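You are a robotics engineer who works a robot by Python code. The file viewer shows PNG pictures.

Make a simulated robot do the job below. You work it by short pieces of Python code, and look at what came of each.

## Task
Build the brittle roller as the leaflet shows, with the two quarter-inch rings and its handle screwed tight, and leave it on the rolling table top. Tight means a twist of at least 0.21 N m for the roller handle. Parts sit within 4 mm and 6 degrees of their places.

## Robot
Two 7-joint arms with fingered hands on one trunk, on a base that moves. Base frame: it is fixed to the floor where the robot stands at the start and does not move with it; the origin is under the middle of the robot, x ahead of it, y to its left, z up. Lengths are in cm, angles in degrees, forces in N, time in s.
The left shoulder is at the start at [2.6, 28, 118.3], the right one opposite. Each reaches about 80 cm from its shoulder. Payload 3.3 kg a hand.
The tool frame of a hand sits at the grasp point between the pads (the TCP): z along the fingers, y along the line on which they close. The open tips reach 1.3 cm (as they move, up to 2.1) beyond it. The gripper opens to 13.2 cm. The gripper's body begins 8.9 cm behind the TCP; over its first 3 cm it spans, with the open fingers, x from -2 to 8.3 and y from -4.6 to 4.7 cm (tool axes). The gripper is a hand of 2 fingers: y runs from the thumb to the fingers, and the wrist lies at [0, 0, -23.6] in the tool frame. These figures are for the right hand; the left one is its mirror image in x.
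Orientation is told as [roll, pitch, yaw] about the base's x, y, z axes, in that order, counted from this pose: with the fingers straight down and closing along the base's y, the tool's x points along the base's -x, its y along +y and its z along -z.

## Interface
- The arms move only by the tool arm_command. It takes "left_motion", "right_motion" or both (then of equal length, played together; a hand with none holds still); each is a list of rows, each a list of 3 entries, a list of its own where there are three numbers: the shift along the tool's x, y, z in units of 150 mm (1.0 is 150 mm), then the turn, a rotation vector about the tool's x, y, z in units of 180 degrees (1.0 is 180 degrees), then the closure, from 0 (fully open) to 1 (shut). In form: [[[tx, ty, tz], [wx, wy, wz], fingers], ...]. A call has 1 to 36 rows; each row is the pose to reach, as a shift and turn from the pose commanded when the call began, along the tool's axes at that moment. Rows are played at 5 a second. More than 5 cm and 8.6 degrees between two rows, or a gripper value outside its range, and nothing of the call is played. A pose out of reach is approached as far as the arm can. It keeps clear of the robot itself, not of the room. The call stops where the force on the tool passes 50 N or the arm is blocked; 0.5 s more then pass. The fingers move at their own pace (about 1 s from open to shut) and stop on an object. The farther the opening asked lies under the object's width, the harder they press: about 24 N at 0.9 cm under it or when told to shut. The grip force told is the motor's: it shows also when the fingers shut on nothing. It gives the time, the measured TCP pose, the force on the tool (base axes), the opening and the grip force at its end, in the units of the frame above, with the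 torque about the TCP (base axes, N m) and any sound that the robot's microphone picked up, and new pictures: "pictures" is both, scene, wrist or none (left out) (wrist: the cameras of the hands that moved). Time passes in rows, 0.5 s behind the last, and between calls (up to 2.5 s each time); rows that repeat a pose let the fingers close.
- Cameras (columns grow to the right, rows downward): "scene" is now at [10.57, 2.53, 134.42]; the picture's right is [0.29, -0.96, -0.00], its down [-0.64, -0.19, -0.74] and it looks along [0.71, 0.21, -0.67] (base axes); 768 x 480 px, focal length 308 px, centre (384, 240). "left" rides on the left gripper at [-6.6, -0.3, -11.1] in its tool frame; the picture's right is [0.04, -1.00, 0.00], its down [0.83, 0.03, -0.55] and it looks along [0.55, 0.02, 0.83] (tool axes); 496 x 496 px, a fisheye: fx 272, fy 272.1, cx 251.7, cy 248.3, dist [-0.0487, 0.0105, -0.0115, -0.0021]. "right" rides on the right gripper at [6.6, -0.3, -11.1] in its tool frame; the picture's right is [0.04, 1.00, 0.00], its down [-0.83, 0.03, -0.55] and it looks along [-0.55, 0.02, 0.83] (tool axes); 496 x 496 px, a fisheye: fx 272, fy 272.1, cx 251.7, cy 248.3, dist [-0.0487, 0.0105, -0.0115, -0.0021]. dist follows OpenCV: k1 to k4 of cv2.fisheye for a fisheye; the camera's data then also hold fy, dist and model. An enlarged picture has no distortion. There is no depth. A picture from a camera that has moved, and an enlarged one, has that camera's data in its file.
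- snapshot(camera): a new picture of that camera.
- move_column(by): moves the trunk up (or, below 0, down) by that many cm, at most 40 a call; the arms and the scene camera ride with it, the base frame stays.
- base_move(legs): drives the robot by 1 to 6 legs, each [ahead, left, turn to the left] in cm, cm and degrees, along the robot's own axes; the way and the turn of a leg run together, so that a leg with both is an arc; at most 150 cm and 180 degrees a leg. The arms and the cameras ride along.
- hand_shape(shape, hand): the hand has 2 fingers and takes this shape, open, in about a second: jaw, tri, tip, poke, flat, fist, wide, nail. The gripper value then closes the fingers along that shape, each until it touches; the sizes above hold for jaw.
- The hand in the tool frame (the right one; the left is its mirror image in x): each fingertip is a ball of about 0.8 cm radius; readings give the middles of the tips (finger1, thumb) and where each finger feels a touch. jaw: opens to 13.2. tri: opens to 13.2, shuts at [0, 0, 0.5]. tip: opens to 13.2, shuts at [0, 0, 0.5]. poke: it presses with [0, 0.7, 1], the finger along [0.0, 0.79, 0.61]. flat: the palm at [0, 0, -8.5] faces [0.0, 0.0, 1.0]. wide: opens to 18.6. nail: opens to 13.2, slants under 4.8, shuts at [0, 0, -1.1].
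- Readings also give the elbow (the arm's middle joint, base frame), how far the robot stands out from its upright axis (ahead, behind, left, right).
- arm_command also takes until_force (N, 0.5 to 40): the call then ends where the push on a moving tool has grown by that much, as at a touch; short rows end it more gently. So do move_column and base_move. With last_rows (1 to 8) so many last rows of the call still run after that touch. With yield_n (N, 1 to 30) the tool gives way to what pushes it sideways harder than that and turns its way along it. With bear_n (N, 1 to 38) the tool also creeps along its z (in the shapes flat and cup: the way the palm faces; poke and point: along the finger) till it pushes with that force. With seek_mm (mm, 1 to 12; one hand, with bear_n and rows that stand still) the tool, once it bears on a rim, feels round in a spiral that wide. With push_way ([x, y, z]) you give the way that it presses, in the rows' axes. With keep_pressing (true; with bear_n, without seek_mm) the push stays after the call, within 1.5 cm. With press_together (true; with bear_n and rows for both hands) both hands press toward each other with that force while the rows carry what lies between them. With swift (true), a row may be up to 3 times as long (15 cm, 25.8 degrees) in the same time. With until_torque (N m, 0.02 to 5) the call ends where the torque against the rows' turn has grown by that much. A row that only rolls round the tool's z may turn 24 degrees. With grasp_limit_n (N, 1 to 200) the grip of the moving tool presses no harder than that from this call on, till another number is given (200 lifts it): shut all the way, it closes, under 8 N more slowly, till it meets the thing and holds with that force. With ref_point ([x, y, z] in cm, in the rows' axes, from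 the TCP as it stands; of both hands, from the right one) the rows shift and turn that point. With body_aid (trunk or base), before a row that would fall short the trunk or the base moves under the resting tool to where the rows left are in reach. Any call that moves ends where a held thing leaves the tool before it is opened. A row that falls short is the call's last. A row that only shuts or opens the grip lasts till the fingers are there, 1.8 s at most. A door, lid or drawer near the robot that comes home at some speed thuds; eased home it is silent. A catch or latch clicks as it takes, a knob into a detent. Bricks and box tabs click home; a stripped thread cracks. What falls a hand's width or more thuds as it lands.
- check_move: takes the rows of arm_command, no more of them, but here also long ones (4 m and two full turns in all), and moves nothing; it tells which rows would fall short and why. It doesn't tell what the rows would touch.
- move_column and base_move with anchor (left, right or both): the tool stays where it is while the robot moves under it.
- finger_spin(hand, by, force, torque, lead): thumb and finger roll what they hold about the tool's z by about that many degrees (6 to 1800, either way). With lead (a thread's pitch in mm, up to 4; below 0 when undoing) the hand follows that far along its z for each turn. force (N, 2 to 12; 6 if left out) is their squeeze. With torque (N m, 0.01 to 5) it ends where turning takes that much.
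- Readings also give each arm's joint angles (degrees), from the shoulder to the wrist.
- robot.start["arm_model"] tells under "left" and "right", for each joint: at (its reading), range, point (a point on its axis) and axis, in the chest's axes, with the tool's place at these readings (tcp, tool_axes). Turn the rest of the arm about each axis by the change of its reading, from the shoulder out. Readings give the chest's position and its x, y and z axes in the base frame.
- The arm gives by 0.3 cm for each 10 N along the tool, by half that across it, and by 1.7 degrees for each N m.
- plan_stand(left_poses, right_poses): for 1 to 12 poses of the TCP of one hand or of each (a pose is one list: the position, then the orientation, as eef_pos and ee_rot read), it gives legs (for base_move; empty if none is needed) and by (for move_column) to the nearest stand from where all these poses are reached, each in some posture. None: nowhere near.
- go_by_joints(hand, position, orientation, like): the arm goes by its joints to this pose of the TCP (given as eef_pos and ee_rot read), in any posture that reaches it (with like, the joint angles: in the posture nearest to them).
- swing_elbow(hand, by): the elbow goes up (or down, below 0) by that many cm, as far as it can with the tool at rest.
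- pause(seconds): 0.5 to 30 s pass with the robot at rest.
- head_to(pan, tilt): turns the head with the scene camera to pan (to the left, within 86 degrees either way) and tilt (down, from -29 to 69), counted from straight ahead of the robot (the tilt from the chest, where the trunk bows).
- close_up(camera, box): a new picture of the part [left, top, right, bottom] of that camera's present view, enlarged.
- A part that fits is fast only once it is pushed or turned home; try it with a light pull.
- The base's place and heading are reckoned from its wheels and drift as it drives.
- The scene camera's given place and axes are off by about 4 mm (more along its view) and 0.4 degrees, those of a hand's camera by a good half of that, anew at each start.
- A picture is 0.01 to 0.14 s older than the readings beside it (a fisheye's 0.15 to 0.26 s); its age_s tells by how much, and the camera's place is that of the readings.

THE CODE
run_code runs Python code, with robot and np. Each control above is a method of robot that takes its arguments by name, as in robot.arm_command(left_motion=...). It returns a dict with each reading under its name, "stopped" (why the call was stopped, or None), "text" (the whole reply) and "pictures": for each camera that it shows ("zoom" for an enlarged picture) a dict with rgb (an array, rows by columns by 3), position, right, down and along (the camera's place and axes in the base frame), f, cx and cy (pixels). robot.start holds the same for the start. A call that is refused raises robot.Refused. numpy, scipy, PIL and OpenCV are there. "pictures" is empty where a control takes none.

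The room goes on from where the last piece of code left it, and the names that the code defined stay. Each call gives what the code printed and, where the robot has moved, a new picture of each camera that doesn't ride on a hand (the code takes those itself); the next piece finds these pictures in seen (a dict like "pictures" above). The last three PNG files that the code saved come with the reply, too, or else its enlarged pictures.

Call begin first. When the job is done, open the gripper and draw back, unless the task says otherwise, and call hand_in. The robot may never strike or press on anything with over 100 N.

Request:
begin()

```text
The code runs in /workdir/runs/start0.
time_s: 0.0
left_eef_pos: [46.01, 33.25, 110.6]
left_ee_rot: [-0.1, 0.1, 0.0]
left_contact_force: [0.5, -0.1, -0.2]
left_ft_torque: [-0.01, 0.01, 0.01]
left_grip_width: 13.18
left_grasp_force: 0.0
left_shape: jaw
left_fingertips: [[-0.05, 7.5, 0.54], [-0.01, -7.51, 0.53]]
left_joint angles: [138.8, 16.1, -143.4, 63.5, -83.2, 55.0, -151.4]
left_elbow: [23.67, 34.58, 137.5]
right_eef_pos: [42.54, -13.69, 113.17]
right_ee_rot: [0.0, 0.0, 0.0]
right_contact_force: [0.4, 0.6, -0.1]
right_ft_torque: [0.0, 0.0, 0.01]
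right_grip_width: 13.17
right_grasp_force: 0.0
right_shape: jaw
right_fingertips: [[-0.07, 7.4, 0.48], [0.0, -7.32, 0.47]]
right_joint angles: [141.0, -3.7, -127.4, 63.3, -84.0, 60.5, 52.8]
right_elbow: [22.58, -23.84, 138.85]
trunk travel left (down, up): [-46.4, 29.7]
robot x, y, heading: [0.17, 0.02, 0.1]
stands out: [55.0, 28.0, 41.9, 34.0]
chest position: [1.12, 0.12, 118.26]
chest axes: [[0.9995, 0.0, -0.0331], [0.0, 1.0, -0.0009], [0.0331, 0.0009, 0.9995]]
head pan, tilt: [16.6, 41.9]
at 0 s; pictures: scene
```

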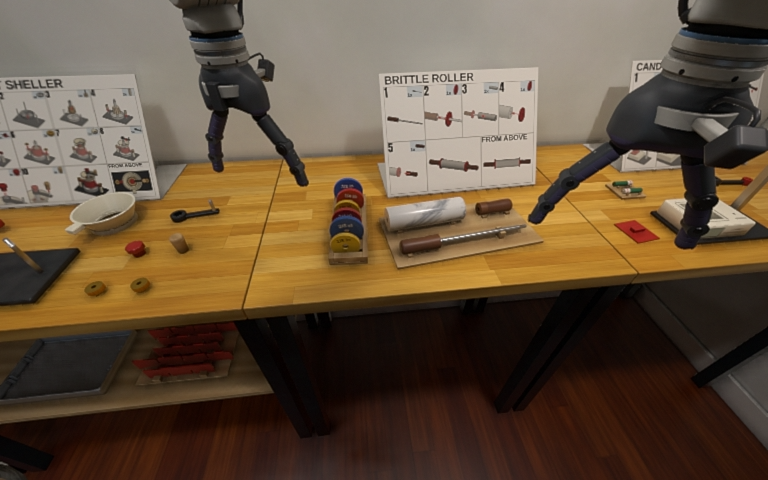

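```python
import numpy as np, cv2
from PIL import Image
print(robot.start.keys())
print(robot.start['arm_model'])
r=robot.close_up(camera='scene', box=[375,60,545,200])
Image.fromarray(r['pictures']['zoom']['rgb']).save('a.png')
print(r['text'])
r=robot.close_up(camera='scene', box=[375,180,555,280])
Image.fromarray(r['pictures']['zoom']['rgb']).save('b.png')
r=robot.close_up(camera='scene', box=[300,170,400,275])
Image.fromarray(r['pictures']['zoom']['rgb']).save('c.png')
```

```text
dict_keys(['stopped', 'text', 'time_s', 'left_eef_pos', 'left_ee_rot', 'left_contact_force', 'left_ft_torque', 'left_grip_width', 'left_grasp_force', 'left_shape', 'left_fingertips', 'left_joint angles', 'left_elbow', 'right_eef_pos', 'right_ee_rot', 'right_contact_force', 'right_ft_torque', 'right_grip_width', 'right_grasp_force', 'right_shape', 'right_fingertips', 'right_joint angles', 'right_elbow', 'trunk travel left (down, up)', 'robot x, y, heading', 'stands out', 'chest position', 'chest axes', 'head pan, tilt', 'pictures', 'arm_model'])
{'left': {'at': [138.82, 16.08, -143.36, 63.5, -83.16, 54.99, -151.42], 'range': [[-66.0, 170.0], [-23.0, 147.0], [-147.0, 147.0], [2.0, 144.0], [-84.0, 84.0], [-115.0, 115.0], [-172.0, 172.0]], 'point': [[1.51, 21.31, 0.1], [1.51, 27.92, 0.11], [7.01, 30.33, 6.45], [21.87, 34.34, 20.12], [40.78, 28.05, 21.76], [43.71, 33.15, 17.81], [43.91, 33.15, 12.31]], 'axis': [[0.0, -1.0, -0.0009], [-0.7553, -0.0006, 0.6553], [-0.6297, -0.2764, -0.726], [0.3051, 0.7715, -0.5583], [-0.2447, -0.5031, -0.8289], [-0.8774, 0.4787, -0.0315], [-0.0363, -0.0009, 0.9993]], 'slides': [False, False, False, False, False, False, False], 'tcp': [44.56, 33.17, -5.81], 'tool_axes': [[-0.9993, 0.0004, -0.0363], [0.0003, 1.0, 0.0009], [0.0363, 0.0009, -0.9993]]}, 'right': {'at':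 [141.01, -3.75, -127.45, 63.31, -84.02, 60.52, 52.81], 'range': [[-66.0, 170.0], [-23.0, 147.0], [-147.0, 147.0], [2.0, 144.0], [-84.0, 84.0], [-115.0, 115.0], [-172.0, 172.0]], 'point': [[1.51, -21.52, 0.07], [1.51, -28.13, 0.06], [6.97, -27.56, 6.86], [20.95, -24.0, 21.53], [35.34, -10.24, 23.52], [40.37, -13.97, 20.21], [40.57, -13.96, 14.72]], 'axis': [[0.0, -1.0, -0.0009], [0.7798, 0.0006, -0.626], [0.6247, 0.0647, 0.7782], [-0.644, 0.6063, 0.4665], [0.3598, -0.2982, 0.8841], [0.6043, 0.7964, 0.0226], [0.0366, 0.0006, -0.9993]], 'slides': [False, False, False, False, False, False, False], 'tcp': [41.23, -13.95, -3.4], 'tool_axes': [[-0.9993, 0.0003, -0.0366], [0.0003, 1.0, 0.0007], [0.0366, 0.0006, -0.9993]]}}
3.43 times; it has an f, cx and cy of its own
at 0 s; pictures: a.png, b.png, c.png
```

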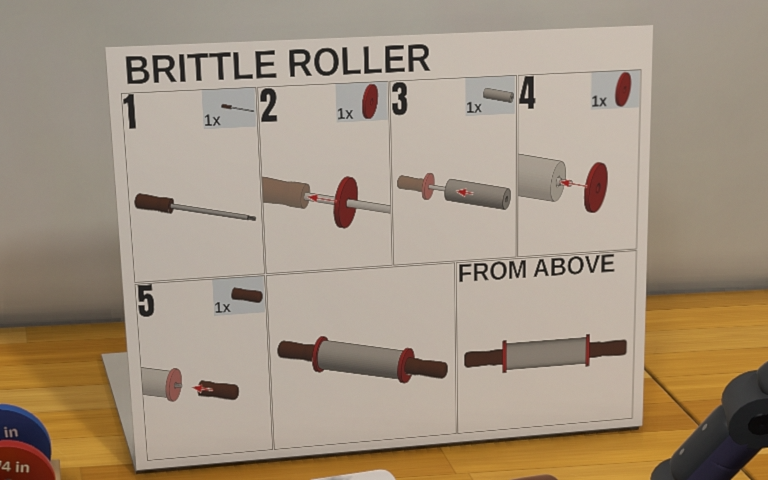

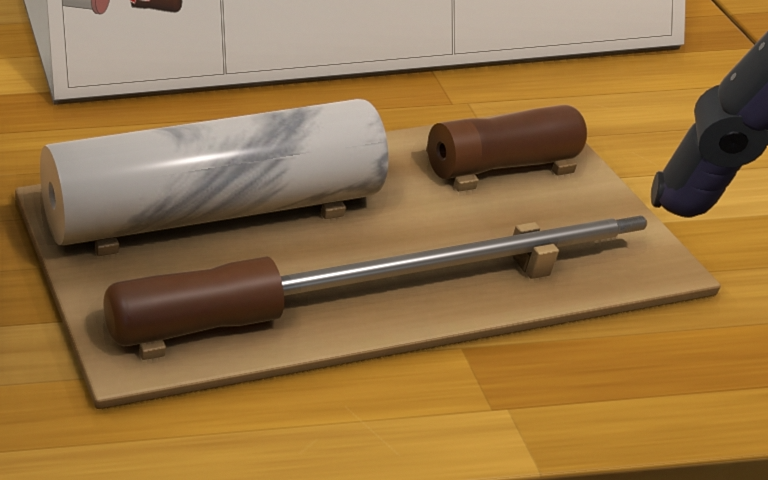

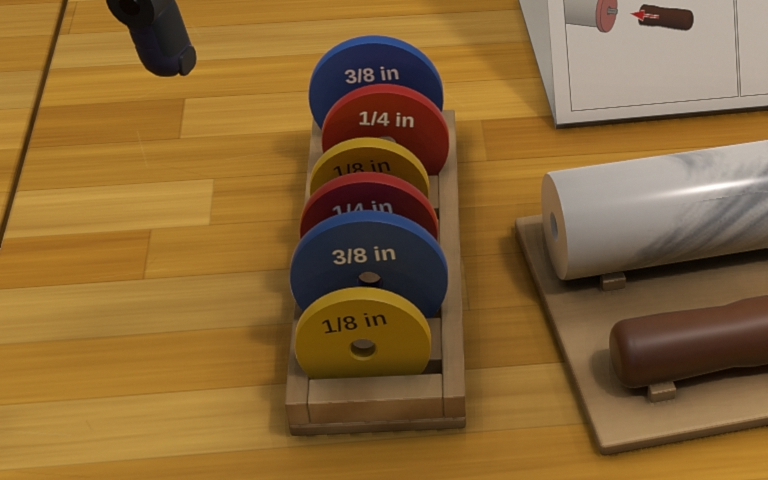

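```python
def save(p,name):
    Image.fromarray(p['rgb']).save(name)
r=robot.close_up(camera='scene', box=[380,78,465,138]); save(r['pictures']['zoom'],'a.png')
r=robot.close_up(camera='scene', box=[455,75,545,135]); save(r['pictures']['zoom'],'b.png')
r=robot.close_up(camera='scene', box=[380,125,545,200]); save(r['pictures']['zoom'],'c.png')
print({k:v for k,v in robot.start['pictures']['scene'].items() if k!='rgb'})
```

```text
{'position': array([ 10.57,   2.53, 134.42]), 'right': array([ 2.851e-01, -9.585e-01, -3.000e-04]), 'down': array([-0.6429, -0.1909, -0.7418]), 'along': array([ 0.7109,  0.2117, -0.6707]), 'f': 308.0, 'cx': 384.0, 'cy': 240.0, 'age_s': 0.052}
at 0 s; pictures: a.png, b.png, c.png
```

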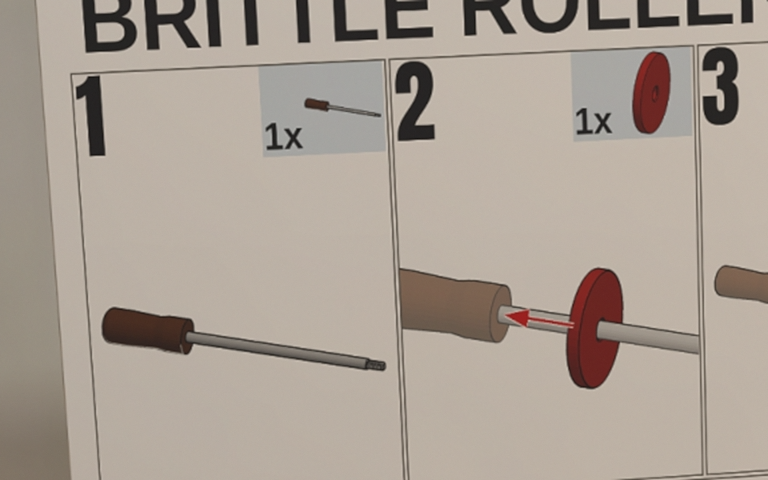

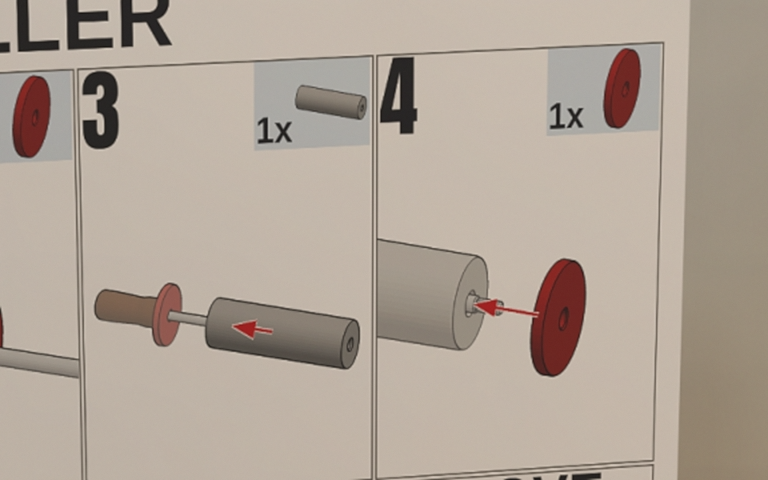

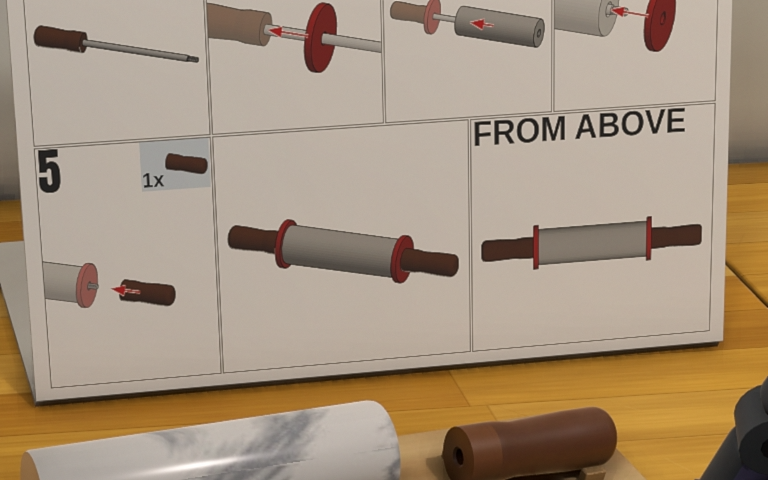

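```python
r=robot.snapshot(camera='left'); pl0=r['pictures']['left']; save(pl0,'a.png')
r=robot.snapshot(camera='right'); pr0=r['pictures']['right']; save(pr0,'b.png')
print({k:v for k,v in pl0.items() if k!='rgb'})
print({k:v for k,v in pr0.items() if k!='rgb'})
print(r.keys())
```

```text
{'position': array([ 52.54,  33.1 , 121.75]), 'right': array([-0.0403, -0.9991,  0.0021]), 'down': array([-0.8313,  0.0348,  0.5546]), 'along': array([-0.5543,  0.0206, -0.8321]), 'f': 272.0, 'cx': 251.7, 'cy': 248.3, 'fy': 272.1, 'dist': array([-0.0487,  0.0105, -0.0115, -0.0021]), 'model': 'fisheye', 'age_s': 0.177}
{'position': array([ 36.11, -13.96, 124.38]), 'right': array([-4.070e-02,  9.992e-01,  7.000e-04]), 'down': array([0.8327, 0.0336, 0.5526]), 'along': array([ 0.5522,  0.0231, -0.8334]), 'f': 272.0, 'cx': 251.7, 'cy': 248.3, 'fy': 272.1, 'dist': array([-0.0487,  0.0105, -0.0115, -0.0021]), 'model': 'fisheye', 'age_s': 0.192}
dict_keys(['stopped', 'text', 'taken', 'pictures'])
at 0 s; pictures: a.png, b.png
```

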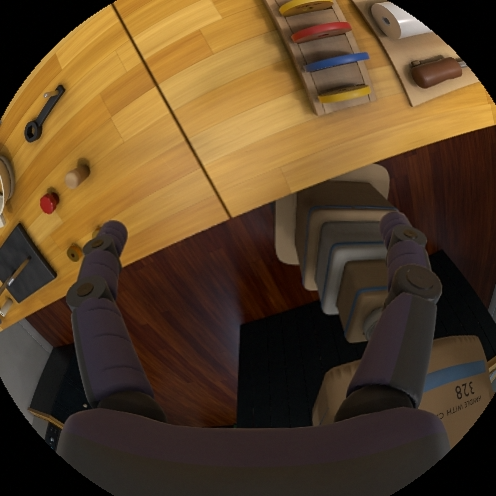

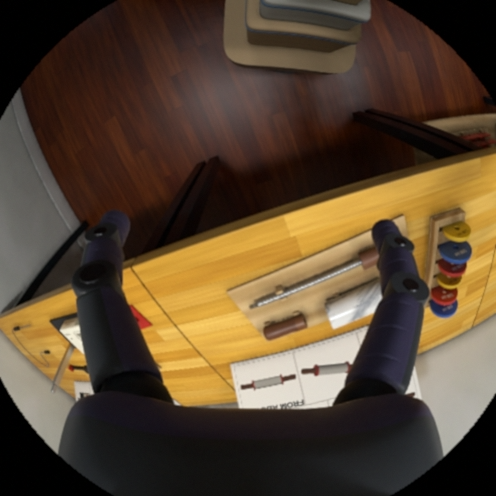

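```python
ims=[]
for pan,tilt in [(80,25),(-70,25),(15,20)]:
    r=robot.head_to(pan=pan,tilt=tilt)
    ims.append(r['pictures']['scene'])
for p,n in zip(ims,'abc'): save(p,n+'.png')
```

```text
at 6 s; pictures: scene, a.png, b.png, c.png
```

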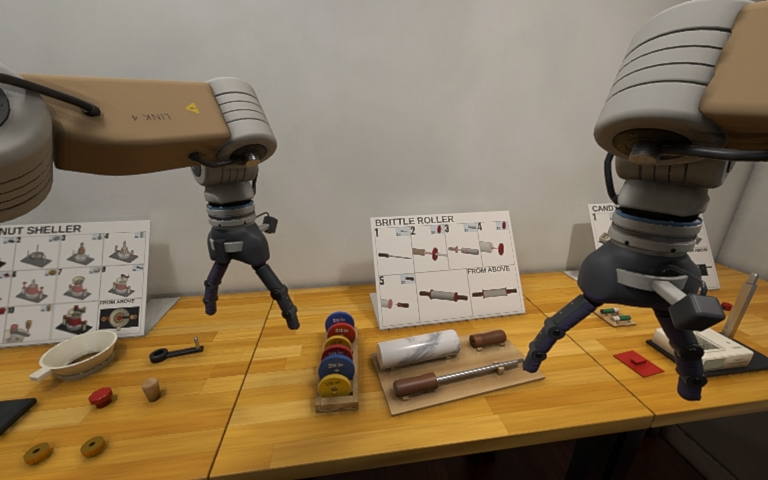

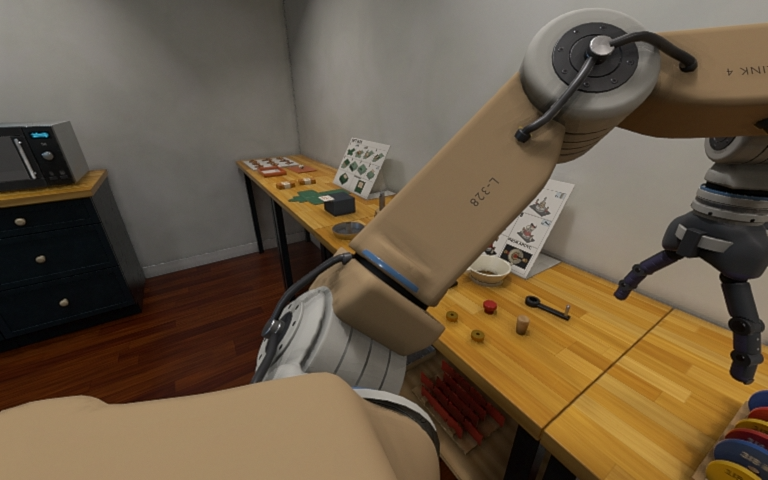

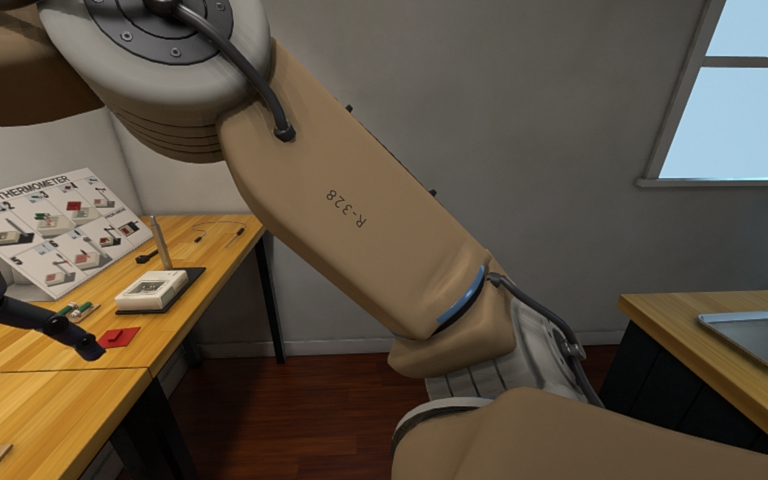

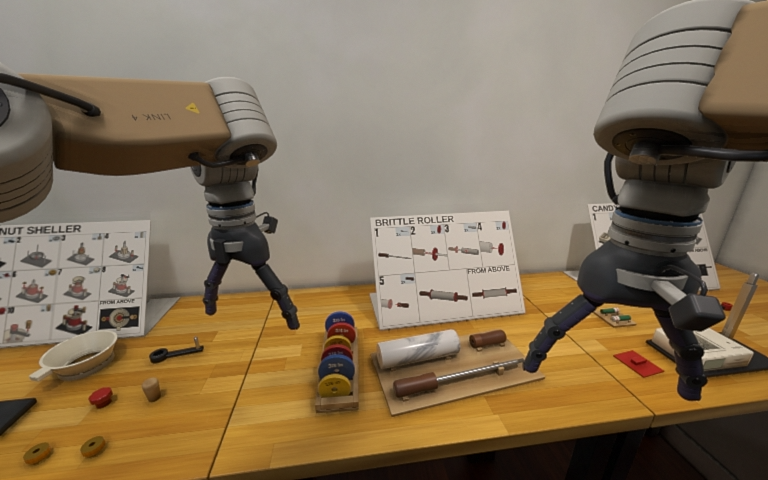

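```python
from scipy.spatial.transform import Rotation as Rot
np.set_printoptions(precision=2,suppress=True,linewidth=150)
def ray(p,u,v):
    if p.get('model')=='fisheye':
        K=np.array([[p['f'],0,p['cx']],[0,p['fy'],p['cy']],[0,0,1]])
        x,y=(u-p['cx'])/p['f'],(v-p['cy'])/p['fy']
        rd=np.hypot(x,y); k=p['dist']; th=rd
        for _ in range(30):
            f=th*(1+k[0]*th**2+k[1]*th**4+k[2]*th**6+k[3]*th**8)-rd
            df=1+3*k[0]*th**2+5*k[1]*th**4+7*k[2]*th**6+9*k[3]*th**8
            th-=f/df
        d=np.array([x/rd*np.sin(th),y/rd*np.sin(th),np.cos(th)]) if rd>1e-9 else np.array([0,0,1.])
    else:
        d=np.array([(u-p['cx'])/p['f'],(v-p['cy'])/p['f'],1.])
    w=d[0]*np.array(p['right'])+d[1]*np.array(p['down'])+d[2]*np.array(p['along'])
    return np.array(p['position'],float),w/np.linalg.norm(w)
def proj(p,X):
    X=np.atleast_2d(np.array(X,float))-np.array(p['position'])
    x,y,z=X@np.array(p['right']),X@np.array(p['down']),X@np.array(p['along'])
    if p.get('model')=='fisheye':
        r=np.hypot(x,y); th=np.arctan2(r,z); k=p['dist']
        td=th*(1+k[0]*th**2+k[1]*th**4+k[2]*th**6+k[3]*th**8)
        return np.stack([p['cx']+p['f']*td*x/np.maximum(r,1e-9),p['cy']+p['fy']*td*y/np.maximum(r,1e-9)],1)
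    return np.stack([p['cx']+p['f']*x/z,p['cy']+p['f']*y/z],1)
def tri(*obs):
    A=np.zeros((3,3));b=np.zeros(3);rs=[]
    for p,u,v in obs:
        o,d=ray(p,u,v);M=np.eye(3)-np.outer(d,d);A+=M;b+=M@o;rs.append((o,M))
    X=np.linalg.solve(A,b)
    return X,np.array([np.linalg.norm(M@(X-o)) for o,M in rs])
def onz(p,u,v,z):
    o,d=ray(p,u,v);return o+d*(z-o[2])/d[2]
ps0=robot.start['pictures']['scene']
print('table corner',tri((ps0,243,311),(pl0,230,217)))
print('tray corner FL',tri((ps0,398,268),(pl0,412,106),(pr0,404,215)))
print('tray corner FR',tri((ps0,543,241),(pr0,227,291)))
print('table corner R',tri((ps0,638,274),(pr0,130,265)))
print('rack FL',tri((ps0,329,263),(pl0,318,115),(pr0,464,209)))
print('axle tip',tri((ps0,526,227),(pr0,251,305)))
```

```text
table corner (array([34.93, 36.81, 86.95]), array([0.06, 0.06]))
tray corner FL (array([52.19, 11.83, 88.66]), array([0.29, 0.36, 0.14]))
tray corner FR (array([ 69.79, -17.08,  87.86]), array([0.02, 0.02]))
table corner R (array([ 65.59, -35.38,  87.03]), array([0.16, 0.16]))
rack FL (array([49.14, 25.54, 89.24]), array([0.38, 0.52, 0.34]))
axle tip (array([ 70.5 , -12.71,  90.45]), array([0.11, 0.11]))
at 6 s; pictures: none, as the robot has not moved
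```

```python
S={}
def upd(r):
    for k,v in r.items():
        if k not in('pictures','text'): S[k]=v
    return r
r=upd(robot.base_move(legs=[[0,0,23],[5,-12,0]]))
print(r['text'])
r=upd(robot.head_to(pan=0,tilt=48))
```

```text
time_s: 9.4
left_eef_pos: [38.1, 39.75, 110.6]
left_ee_rot: [0.0, 0.2, 23.8]
left_contact_force: [-0.1, 0.2, 0.1]
left_ft_torque: [0.03, 0.04, 0.0]
left_grip_width: 13.18
left_grasp_force: 0.0
left_shape: jaw
left_fingertips: [[-0.05, 7.5, 0.54], [-0.01, -7.51, 0.53]]
left_joint angles: [138.7, 16.0, -143.5, 63.4, -83.2, 55.1, -151.5]
left_elbow: [17.31, 31.67, 137.59]
right_eef_pos: [54.14, -4.67, 113.27]
right_ee_rot: [-0.1, 0.1, 23.7]
right_contact_force: [0.8, -0.4, -0.6]
right_ft_torque: [0.04, 0.01, -0.03]
right_grip_width: 13.17
right_grasp_force: 0.1
right_shape: jaw
right_fingertips: [[-0.07, 7.4, 0.48], [0.0, -7.32, 0.47]]
right_joint angles: [141.0, -3.9, -127.6, 63.2, -84.1, 60.7, 52.7]
right_elbow: [40.17, -21.53, 138.99]
trunk travel left (down, up): [-46.4, 29.7]
robot x, y, heading: [9.92, -9.25, 24.2]
stands out: [55.1, 30.1, 41.8, 34.0]
chest position: [10.62, -8.56, 118.2]
chest axes: [[0.9144, 0.4034, -0.0335], [-0.4037, 0.9149, -0.0002], [0.0306, 0.0138, 0.9994]]
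head pan, tilt: [15.0, 20.1]
at 11 s; pictures: scene
```

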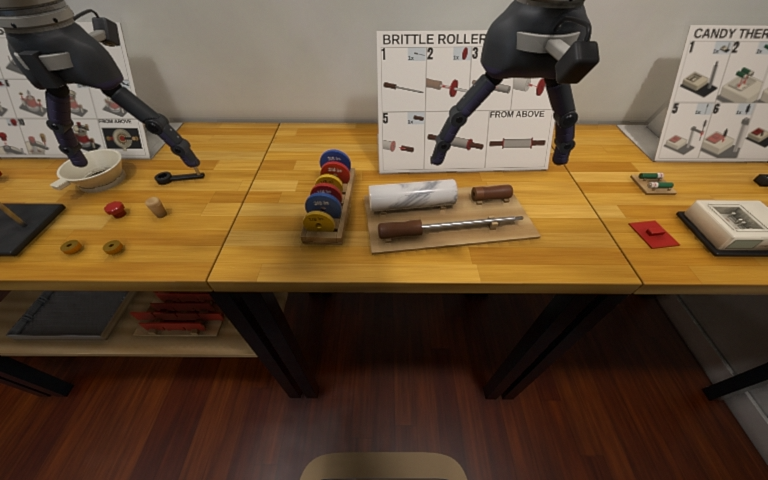

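```python
lib=r'''
import numpy as np, cv2
from PIL import Image, ImageDraw
from scipy.spatial.transform import Rotation as Rot
WO=np.array([9.92,-9.25,0.]); WR=Rot.from_euler('z',23.8,degrees=True).as_matrix()
R0=np.diag([-1.,1,-1])
def toW(p): return WR.T@(np.array(p,float)-WO)
def toB(p): return WR@np.array(p,float)+WO
def camW(p):
    q=dict(p); q['position']=toW(p['position'])
    for k in('right','down','along'): q[k]=WR.T@np.array(p[k])
    return q
def E(roll,pitch,yaw): return Rot.from_euler('xyz',[roll,pitch,yaw],degrees=True).as_matrix()@R0
def eul(R): return Rot.from_matrix(R@R0).as_euler('xyz',degrees=True)
def pose(h): return toW(S[h+'_eef_pos']), WR.T@E(*S[h+'_ee_rot'])
def force(h): return WR.T@np.array(S[h+'_contact_force'])
def torque(h): return WR.T@np.array(S[h+'_ft_torque'])
def unit(v): v=np.array(v,float); return v/np.linalg.norm(v)
def RZX(z,x):
    z=unit(z); x=np.array(x,float); x=unit(x-z*(x@z)); return np.stack([x,np.cross(z,x),z],1)
def rv(axis,deg): return Rot.from_rotvec(unit(axis)*np.radians(deg)).as_matrix()
def st(*hs):
    for h in hs or ('left','right'):
        p,R=pose(h)
        print(h,'p',p,'x',R[:,0].round(3).tolist(),'z',R[:,2].round(3).tolist(),'F',force(h),'T',torque(h),'w',S[h+'_grip_width'],'gf',S[h+'_grasp_force'],'q',S[h+'_joint angles'])
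def tell(r):
    if r.get('stopped'): print('STOPPED:',r['stopped'])
    for l in r['text'].split('\n'):
        k=l.split(':')[0]
        if k not in KNOWN and l.strip(): print('  >',l)
KNOWN={'time_s','trunk travel left (down, up)','robot x, y, heading','stands out','chest position','chest axes','head pan, tilt'}|{h+'_'+k for h in('left','right') for k in('eef_pos','ee_rot','contact_force','ft_torque','grip_width','grasp_force','shape','fingertips','joint angles','elbow')}
G={'left':0.,'right':0.}
def path_rows(h,wps,grip=None,step=2.5,astep=7.,start=None,n=None):
    p0,R0_=start if start is not None else pose(h)
    g=G[h] if grip is None else grip
    rows=[];pa,Ra=p0,R0_
    for p,R in wps:
        p=pa if p is None else np.array(p,float); R=Ra if R is None else R
        w=Rot.from_matrix(Ra.T@R).as_rotvec()
        k=n or max(1,int(np.ceil(max(np.linalg.norm(p-pa)/step,np.degrees(np.linalg.norm(w))/astep)-1e-6)))
        for i in range(1,k+1):
            pi=pa+(p-pa)*i/k; Ri=Ra@Rot.from_rotvec(w*i/k).as_matrix()
            rows.append([(R0_.T@(pi-p0)/15).tolist(),(Rot.from_matrix(R0_.T@Ri).as_rotvec()/np.pi).tolist(),float(g)])
        pa,Ra=p,R
    return rows
def cmd(h,rows,**kw):
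    kw.setdefault('pictures','none')
    r=robot.arm_command(**{h+'_motion':rows},**kw); upd(r); G[h]=rows[-1][2]; tell(r); return r
def mv(h,p=None,R=None,grip=None,step=2.5,astep=7.,hold=0,**kw):
    rows=path_rows(h,[(p,R)],grip,step,astep); rows+= [rows[-1]]*hold
    assert len(rows)<=36,len(rows)
    return cmd(h,rows,**kw)
def rel(h,d,Rw=None,**kw):
    p,R=pose(h); return mv(h,p+np.array(d,float),R if Rw is None else Rw@R,**kw)
def grip(h,g,n=3,**kw): return cmd(h,[[[0,0,0],[0,0,0],float(g)]]*n,**kw)
def gw(w): return float(np.clip(1-w/13.2,0,1))
def chk(h,wps):
    r=robot.check_move(**{h+'_motion':path_rows(h,wps,step=8,astep=25)}); print(r['text']); return r
def gj(h,p,R,like=None):
    kw={} if like is None else {'like':[float(a) for a in like]}
    r=robot.go_by_joints(hand=h,position=toB(p).tolist(),orientation=eul(WR@R).tolist(),**kw); upd(r); tell(r); return r
def snap(c): return camW(robot.snapshot(camera=c)['pictures'][c])
def zoom(c,box): return camW(robot.close_up(camera=c,box=[int(round(b)) for b in box])['pictures']['zoom'])
def zat(c,X,half,base=None):
    b=base or snap(c); u,v=proj(b,X)[0]; H,Wd=b['rgb'].shape[:2]; hw=half*Wd/H
    u=np.clip(u,hw,Wd-hw); v=np.clip(v,half,H-half)
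    return zoom(c,[u-hw,v-half,u+hw,v+half])
def head(pan,tilt): r=upd(robot.head_to(pan=pan,tilt=tilt)); return camW(r['pictures']['scene'])
def col(by,**kw): r=upd(robot.move_column(by=by,**kw)); tell(r); return r
def wait(s=1): r=upd(robot.pause(seconds=s)); tell(r); return r
'''
open('lib.py','w').write(lib); exec(lib)
st()
grip('right',gw(3.3),n=5); st('right'); print(S['right_fingertips'])
save(zat('scene',pose('right')[0]+[0,0,5],70),'a.png'); save(snap('right'),'b.png')
```

```text
left p [ 45.54  33.73 110.57] x [-1.0, 0.0, 0.002] z [-0.002, -0.002, -1.0] F [0.11 0.5  0.2 ] T [ 0.01 -0.    0.02] w 13.18 gf 0.0 q [138.8, 16.1, -143.4, 63.4, -83.2, 55.1, -151.5]
right p [ 42.31 -13.43 113.13] x [-1.0, 0.002, 0.002] z [-0.002, -0.002, -1.0] F [0.43 0.47 0.  ] T [ 0.01 -0.02  0.03] w 13.17 gf 0.2 q [141.0, -3.9, -127.5, 63.2, -84.1, 60.7, 52.7]
  > left_mean force: [0.04, -0.07, 0.04]
  > right_mean force: [0.03, 0.13, -0.06]
  > right joints allow a turn about the tool's z of: [120.0, -250.0]
right p [ 42.19 -13.66 113.1 ] x [-1.0, 0.0, 0.002] z [-0.002, -0.002, -1.0] F [-0.02  0.45 -0.2 ] T [-0.01  0.04 -0.02] w 3.33 gf 0.0 q [141.2, -3.1, -126.6, 64.3, -84.3, 59.9, 53.1]
[[0.05, 2.42, 0.52], [-0.02, -2.45, 0.42]]
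at 14 s; pictures: scene, a.png, b.png
```

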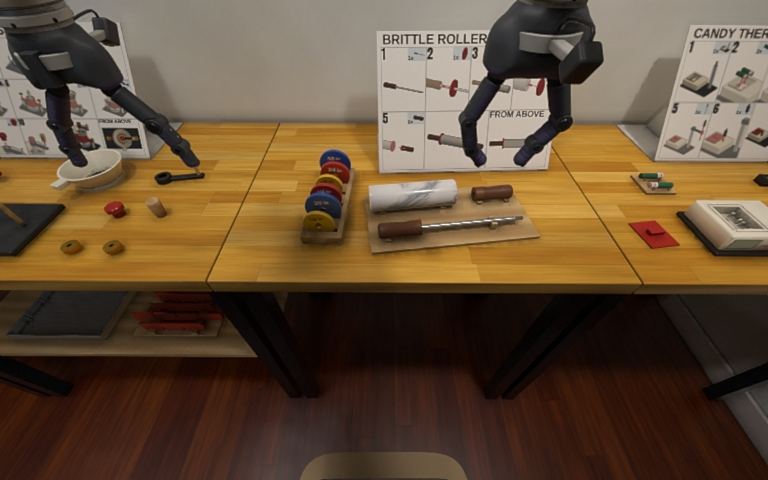

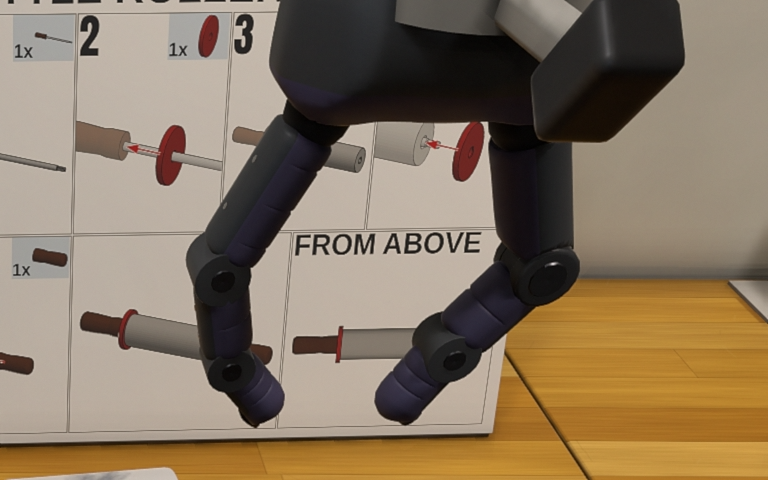

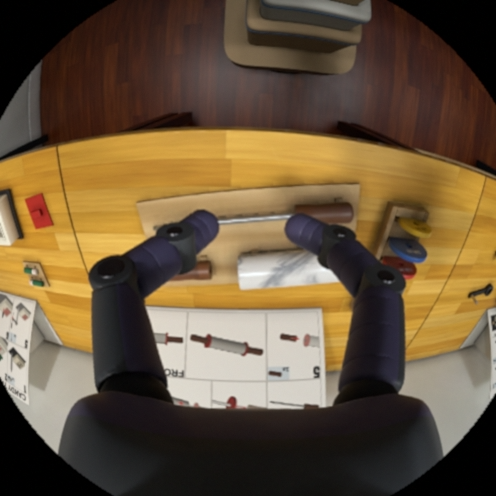

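```python
grip('right',0,n=4)
mv('right',[43,-8,106])
sc=snap('scene')
za=zoom('scene',[360,165,545,265]); save(za,'a.png')
wr=snap('right'); save(wr,'c.png')
zb=zat('right',[53,-12,89],140,wr); save(zb,'b.png')
st()
```

```text
> left_mean force: [0.18, -0.01, 0.01]
  > right_mean force: [0.25, 0.08, -0.16]
  > right joints allow a turn about the tool's z of: [120.0, -250.0]
  > right joints allow a turn about the tool's z of: [110.0, -270.0]
left p [ 45.54  33.75 110.57] x [-1.0, 0.0, 0.002] z [-0.002, -0.002, -1.0] F [-0.01  0.22 -0.5 ] T [0.02 0.02 0.01] w 13.18 gf 0.1 q [138.8, 16.1, -143.3, 63.5, -83.2, 55.0, -151.5]
right p [ 42.96  -7.71 106.17] x [-1.0, 0.002, 0.002] z [-0.002, -0.002, -1.0] F [ 0.38 -0.38  0.  ] T [ 0.02 -0.05  0.03] w 13.11 gf 0.1 q [133.8, -7.5, -124.6, 68.6, -69.0, 53.0, 72.9]
at 18 s; pictures: scene, a.png, c.png, b.png
```

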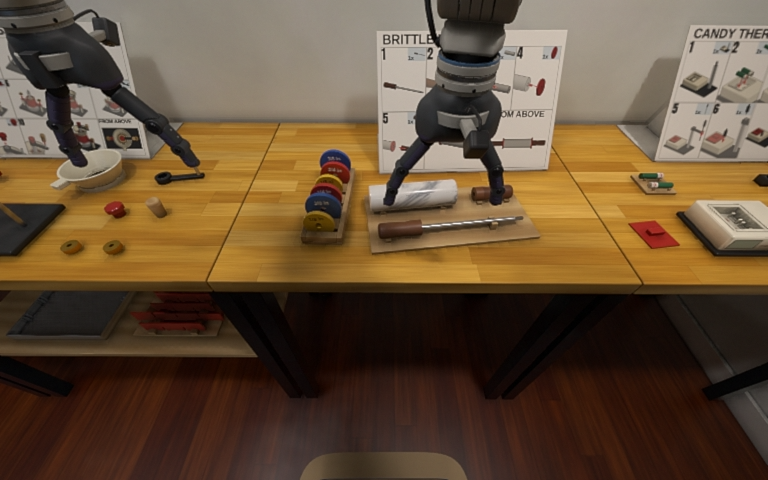

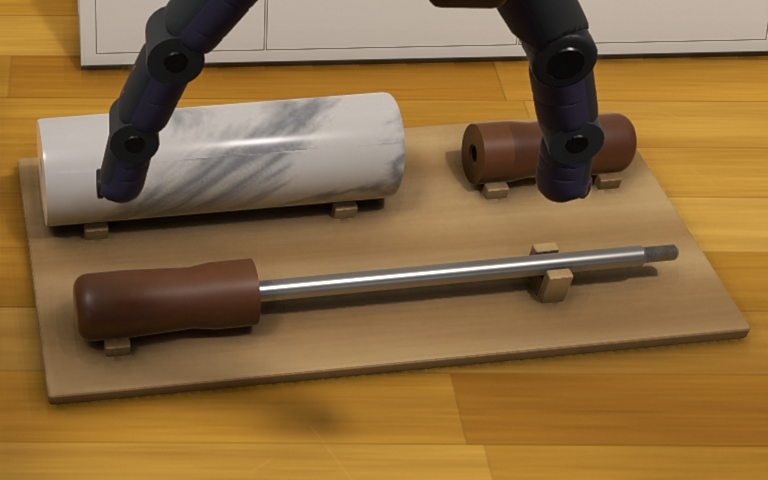

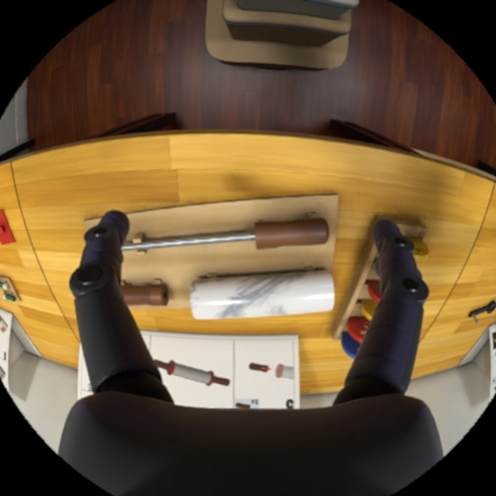

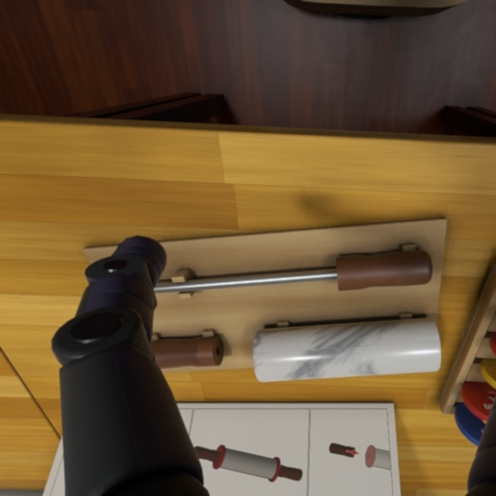

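```python
V={}
mv('right',[49,-23,101]); wait(0.5)
w=snap('right'); V['h1']=zat('right',[56,-23,89.5],75,w); save(V['h1'],'a.png')
mv('right',[48,-5,101]); wait(0.5)
w=snap('right'); V['b1']=zat('right',[53,-6,89.5],105,w); save(V['b1'],'b.png')
mv('right',[50,11,104]); wait(0.5)
w=snap('right'); V['r1']=zat('right',[57,12,91],95,w); save(V['r1'],'c.png')
st('right')
```

```text
> right joints allow a turn about the tool's z of: [130.0, -230.0]
  > left_mean force: [-0.23, -0.13, 0.16]
  > right_mean force: [0.15, -0.12, -0.25]
  > right hand out of reach, approached as far as the arm can: row 7 (row 7: the arm would meet the robot's body; short by 1.1 cm and 0.0 degrees)
  > right joints allow a turn about the tool's z of: [10.0, -250.0]
  > left_mean force: [0.0, -0.08, 0.06]
  > right_mean force: [0.04, -0.02, 0.09]
  > right hand out of reach, approached as far as the arm can: row 1 (row 1: the arm would meet the robot's body; short by 2.2 cm and 0.0 degrees)
  > right joints allow a turn about the tool's z of: [0.0, -250.0]
  > left_mean force: [0.5, 0.14, -0.12]
  > right_mean force: [0.07, -0.06, 0.05]
right p [ 48.24  -8.35 101.15] x [-1.0, 0.002, 0.002] z [-0.002, -0.002, -1.0] F [ 0.26  0.1  -0.1 ] T [ 0.03 -0.01 -0.01] w 13.11 gf 0.1 q [122.5, -14.6, -135.6, 49.6, -67.1, 56.4, 63.4]
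at 25 s; pictures: scene, a.png, b.png, c.png
```

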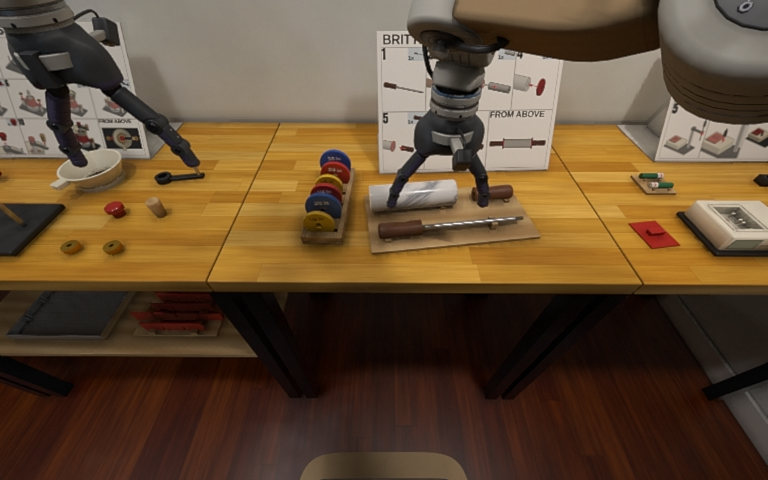

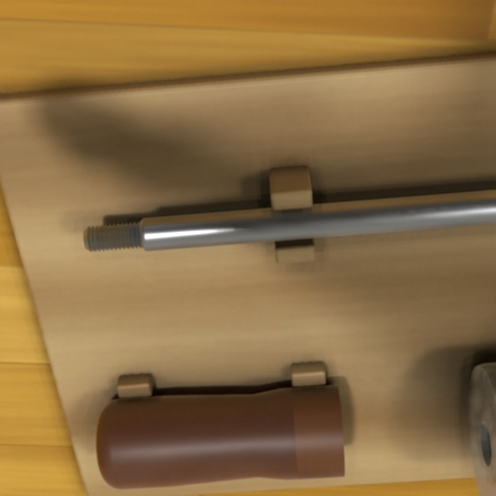

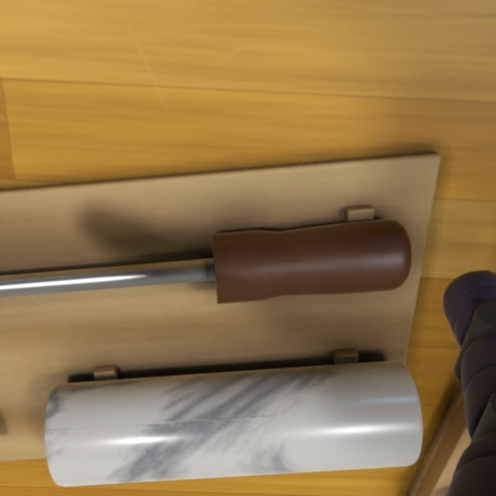

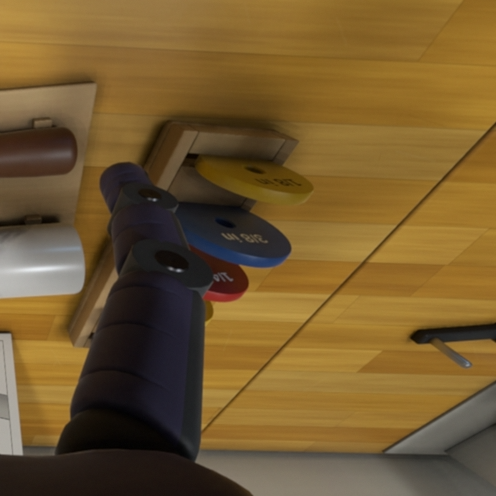

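```python
print('tip',tri((za,677,252),(V['h1'],85,239)))
print('shoulder',tri((za,645,255),(V['h1'],142,235)))
print('face',tri((za,257,291),(V['b1'],215,268),(zb,337,272)))
print('butt',tri((za,76,307),(V['b1'],411,255),(zb,431,267)))
print('hole',tri((za,473,153),(V['h1'],338,431),(zb,219,350)))
print('hbutt',tri((za,633,139),(V['h1'],97,443)))
print('tray FL',tri((za,49,398),(V['b1'],439,154),(zb,446,219)))
print('tray FR',tri((za,749,330),(zb,84,247)))
print('barrel L',tri((za,43,172),(V['b1'],414,414)))
print('barrel R',tri((za,394,143),(V['b1'],52,436)))
for uv in [(207,283),(641,286),(280,124),(386,284),(304,243),(340,242),(380,172),(550,170),(539,237)]: print(uv,onz(sc,*uv,87.0))
kin=r'''
from scipy.optimize import least_squares
AM=robot.start['arm_model']
def fk(h,q):
    m=AM[h]; R=np.eye(3); t=np.zeros(3); pts=[]
    for i in range(7):
        a=unit(m['axis'][i]); p=np.array(m['point'][i]); pts.append(R@p+t)
        Ri=Rot.from_rotvec(a*np.radians(q[i]-m['at'][i])).as_matrix()
        t=t+R@(p-Ri@p); R=R@Ri
    return R@np.array(m['tcp'])+t, R@np.array(m['tool_axes']).T, pts
def chest(d=(0,0,0)): return toW(S['chest position'])+np.array(d,float), WR.T@np.array(S['chest axes']).T
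def ik(h,p,R,d=(0,0,0),seeds=14,q0=None,j2=-5):
    c,C=chest(d); pl=C.T@(np.array(p,float)-c); Rl=C.T@R
    rg=np.array(AM[h]['range'],float); rg[1,0]=j2; out=[]; rs=np.random.RandomState(0)
    mid=rg.mean(1); half=(rg[:,1]-rg[:,0])/2
    for s in range(seeds):
        x0=np.clip(q0,rg[:,0]+1,rg[:,1]-1) if (q0 is not None and s==0) else rs.uniform(rg[:,0]+5,rg[:,1]-5)
        def f(q,wt):
            a,b,_=fk(h,q); return np.r_[a-pl,30*Rot.from_matrix(b.T@Rl).as_rotvec(),wt*((q-mid)/half)**3]
        r=least_squares(f,x0,bounds=(rg[:,0],rg[:,1]),args=(0.3,),max_nfev=60)
        e=np.linalg.norm(r.fun[:6])
        if e<0.3 and not any(np.abs(r.x-o[1]).max()<20 for o in out):
            out.append((float(np.min(np.minimum(r.x-rg[:,0],rg[:,1]-r.x))),r.x,C@fk(h,r.x)[2][3]+c))
    return sorted(out,key=lambda o:-o[0])
def pik(name,*a,**k):
    o=ik(*a,**k); print(name,'none' if not o else '')
    for m,q,e in o[:3]: print('    m %.0f'%m,q.round(0),'elbow',e.round(0))
    return o
'''
exec(kin)
c,C=chest(); print(c,C)
for h in('left','right'):
    a,b,_=fk(h,S[h+'_joint angles']); print(C@a+c,pose(h)[0],(C@b).round(2).tolist())
```

```text
tip (array([ 55.68, -28.05,  89.58]), array([0.03, 0.03]))
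shoulder (array([ 55.31, -26.28,  89.77]), array([0.07, 0.07]))
face (array([52.69, -6.95, 89.94]), array([0.13, 0.09, 0.09]))
butt (array([51.48,  1.66, 90.28]), array([0.24, 0.18, 0.2 ]))
hole (array([ 63.26, -19.43,  89.75]), array([0.17, 0.04, 0.18]))
hbutt (array([ 64.01, -28.09,  89.93]), array([0.03, 0.03]))
tray FL (array([47.72,  2.81, 87.98]), array([0.1 , 0.12, 0.19]))
tray FR (array([ 52.23, -31.3 ,  87.76]), array([0.16, 0.16]))
barrel L (array([59.  ,  3.34, 92.1 ]), array([0.23, 0.23]))
barrel R (array([ 64.44, -15.58,  89.24]), array([0.09, 0.09]))
(207, 283) [41.37 32.33 87.  ]
(641, 286) [ 40.85 -45.62  87.  ]
(280, 124) [99.37 32.29 87.  ]
(386, 284) [41.2   0.07 87.  ]
(304, 243) [50.98 16.52 87.  ]
(340, 242) [51.27  9.31 87.  ]
(380, 172) [74.9   1.47 87.  ]
(550, 170) [ 75.85 -41.86  87.  ]
(539, 237) [ 52.71 -31.31  87.  ]
[  0.8    0.43 118.22] [[ 1.   -0.    0.03]
 [ 0.    1.    0.  ]
 [-0.03 -0.    1.  ]]
[ 45.1   33.61 110.85] [ 45.55  33.74 110.58] [[-1.0, 0.0, 0.0], [0.0, 1.0, 0.0], [-0.0, 0.0, -1.0]]
[ 47.73  -8.33 101.27] [ 48.24  -8.35 101.15] [[-1.0, -0.0, 0.0], [-0.0, 1.0, -0.0], [-0.0, -0.0, -1.0]]
at 25 s; pictures: none, as the robot has not moved
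```

```python
mv('right',[44,-24,108])
p=head(0,68); save(p,'a.png')
head(0,48)
dT=unit([0.135,-0.991,0]); nT=np.array([-dT[1],dT[0],0]); Z=np.array([0,0,1.])
import time;t=time.time()
for d in [(14,-12,0),(14,-12,8)]:
    print('==',d)
    z45=unit(-dT-Z)
    pik('hpick camup','right',[63.7,-25,89.8],RZX(z45,Z),d)
    pik('hpick camdown','right',[63.7,-25,89.8],RZX(z45,-Z),d)
    pik('hplace camup','right',[46,-20,93],RZX(z45,Z),d)
    pik('hplace camdown','right',[46,-20,93],RZX(z45,-Z),d)
    pik('axle pick','left',[52.2,-3,89.8],RZX(-Z,-dT),d)
    pik('axle up','left',[48,0,100],RZX(dT,-Z),d)
print(time.time()-t)
```

```text
> right joints allow a turn about the tool's z of: [120.0, -230.0]
== (14, -12, 0)
hpick camup 
    m 27 [  90.   22. -105.   49.  -55.   50.  122.] elbow [ 44. -48. 117.]
    m 4 [ 71.   5.  48.   6. -79. -92.  55.] elbow [ 44. -45. 110.]
    m 0 [ 83.  -5.  45.   4.  79. -89. -87.] elbow [ 46. -39. 116.]
hpick camdown 
    m 28 [  92.   23. -109.   52.  -49.   51.  -53.] elbow [ 44. -49. 117.]
    m 4 [  71.    5.   48.    6.  -79.  -93. -125.] elbow [ 44. -45. 110.]
    m 0 [ 83.  -5.  45.   4.  79. -89.  93.] elbow [ 46. -39. 116.]
hplace camup 
    m 17 [ 79.  46. -80. 118. -54.  13. 155.] elbow [ 38. -59. 114.]
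hplace camdown 
    m 26 [ 84.  47. -87. 118. -49.  14. -23.] elbow [ 38. -59. 115.]
axle pick 
    m 2 [ 115.    1. -120.   93.  -59.   22. -170.] elbow [ 44.  14. 128.]
axle up 
    m 28 [ 26.  60. -44. 116. -21.  33. 142.] elbow [ 25.  41. 104.]
== (14, -12, 8)
hpick camup 
    m 20 [  81.   15. -112.   36.  -44.   55.  121.] elbow [ 44. -45. 120.]
    m 7 [ 61.   2.  46.  14. -58. -89.  29.] elbow [ 42. -43. 113.]
    m 0 [  68.    8. -147.    4.   56.   74. -152.] elbow [ 42. -42. 112.]
hpick camdown 
    m 22 [  82.   17. -115.   39.  -40.   55.  -54.] elbow [ 44. -46. 120.]
    m 7 [  61.    2.   45.   13.  -58.  -88. -150.] elbow [ 42. -43. 113.]
    m 0 [ 73.  -5.  50.   8.  57. -84. 106.] elbow [ 45. -39. 118.]
hplace camup 
    m 30 [ 65.  44. -79. 110. -53.   7. 142.] elbow [ 37. -58. 116.]
hplace camdown 
    m 34 [ 70.  44. -86. 110. -48.   8. -37.] elbow [ 38. -58. 118.]
axle pick 
    m 0 [ 104.   -2. -126.   88.  -54.   14. -172.] elbow [ 45.  13. 131.]
axle up 
    m 42 [ 15.  46. -30. 101. -42.  37. 121.] elbow [ 24.  36. 106.]
12.408548831939697
at 29 s; pictures: scene, a.png
```

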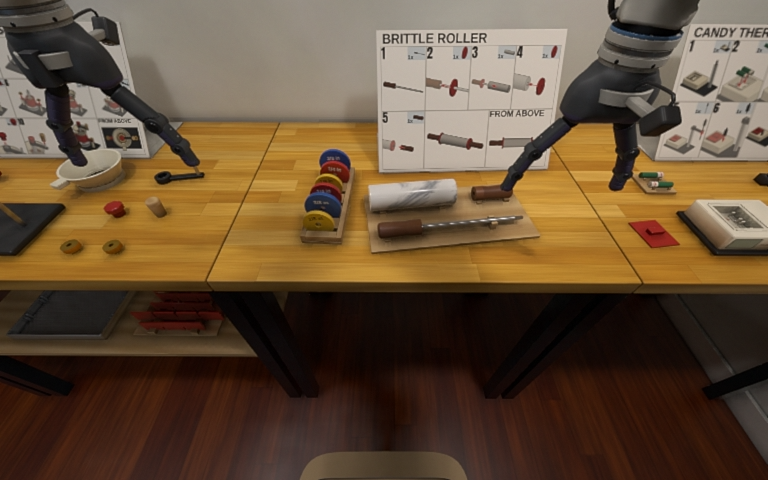

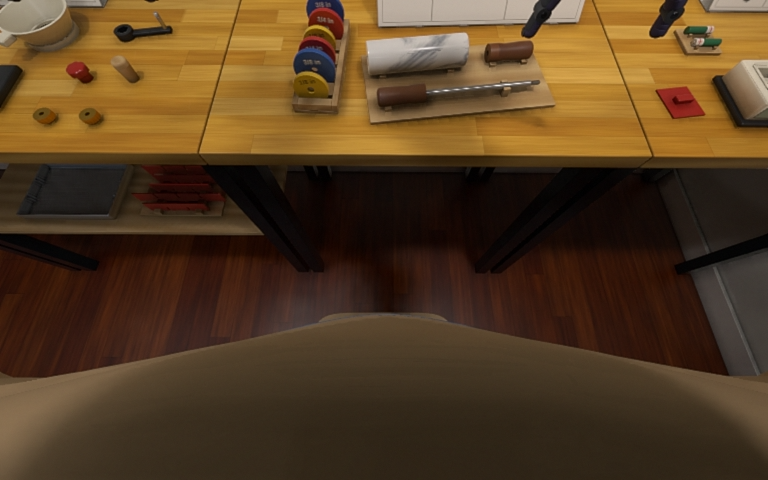

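```python
def hz(yaw,down=0): return np.array([np.cos(np.radians(yaw))*np.cos(np.radians(down)),np.sin(np.radians(yaw))*np.cos(np.radians(down)),-np.sin(np.radians(down))])
for d in [(12,-20,4),(12,-28,4)]:
    print('==',d)
    pik('axle pick','left',[52.2,-3,89.8],RZX(-Z,-dT),d,seeds=8)
    pik('axle up','left',[50,0,100],RZX(dT,-Z),d,seeds=8)
    pik('hpick camup','right',[63.7,-25,89.8],RZX(z45,Z),d,seeds=8)
    pik('hplace camdown','right',[46,-20,93],RZX(z45,-Z),d,seeds=8)
A=np.array([47,24,87.])
for d in [(10,20,8)]:
    print('==',d)
    for yw in(-30,-60): pik('hold %d'%yw,'left',A+[0,0,5.5],RZX(hz(yw,10),-Z),d,seeds=8)
    for yw in(35,60):
        pik('low %d'%yw,'right',A+[0,0,10],RZX(hz(yw),Z),d,seeds=8)
        pik('high %d'%yw,'right',A+[0,0,42],RZX(hz(yw),Z),d,seeds=8)
    pik('screw','right',A+[0,0,36],RZX(-Z,[-1,0,0]),d,seeds=8)
    pik('ring','right',[66,12,91],RZX(-Z,[-1,0,0]),d,seeds=8)
    pik('barrel','right',[61.5,-6,90.7],RZX(-Z,-dT),d,seeds=8)
```

```text
== (12, -20, 4)
axle pick 
    m 0 [ 119.    5. -143.   98.  -37.   21. -172.] elbow [ 41.   9. 134.]
axle up 
    m 38 [ 25.  55. -31.  91. -46.  51. 124.] elbow [ 24.  31. 107.]
hpick camup 
    m 0 [  73.   -1. -147.    3.   45.   73. -152.] elbow [ 41. -46. 111.]
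hplace camdown 
    m 35 [ 79.  30. -89. 105. -47.   7. -25.] elbow [ 40. -60. 116.]
== (12, -28, 4)
axle pick none
axle up 
    m 37 [ 35.  64. -45.  78. -47.  68. 118.] elbow [ 24.  25. 111.]
    m 0 [  70.   63. -125.   74.   62.   66. -172.] elbow [ 28.  25. 115.]
hpick camup 
    m 0 [  85.   -5. -131.   29.   -9.   58.  166.] elbow [ 43. -51. 117.]
hplace camdown 
    m 20 [ 79.  15. -90.  95. -46.   3. -21.] elbow [ 43. -61. 116.]
== (10, 20, 8)
hold -30 
    m 29 [  2.  24. -68. 113.  38. -16.  97.] elbow [14. 58. 99.]
    m 0 [  72.   -5. -140.  110.  -71. -115.  -71.] elbow [ 39.  44. 115.]
hold -60 
    m 36 [ 22.  42. -68. 108.   3.   1. 125.] elbow [ 21.  66. 105.]
low 35 
    m 20 [  8.  15. -74. 106.  40.  -9.  96.] elbow [ 16. -13.  98.]
high 35 
    m 3 [ 78.  13. -75. 141.   6. -92. 156.] elbow [ 41. -11. 120.]
low 60 
    m 31 [ 14.  26. -57. 105.  -2.   2. 115.] elbow [ 20. -19. 100.]
high 60 
    m 3 [  84.   35.  -68.  138.  -24.  -39. -169.] elbow [ 38. -22. 124.]
    m 0 [ -58.  147.   61.  138.   19.  -39. -168.] elbow [ 35. -22. 138.]
screw none
ring none
barrel 
    m 5 [  50.    0.  -14.   60.   32. -110.  -29.] elbow [ 36.  -7. 109.]
at 29 s; pictures: none, as the robot has not moved
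```

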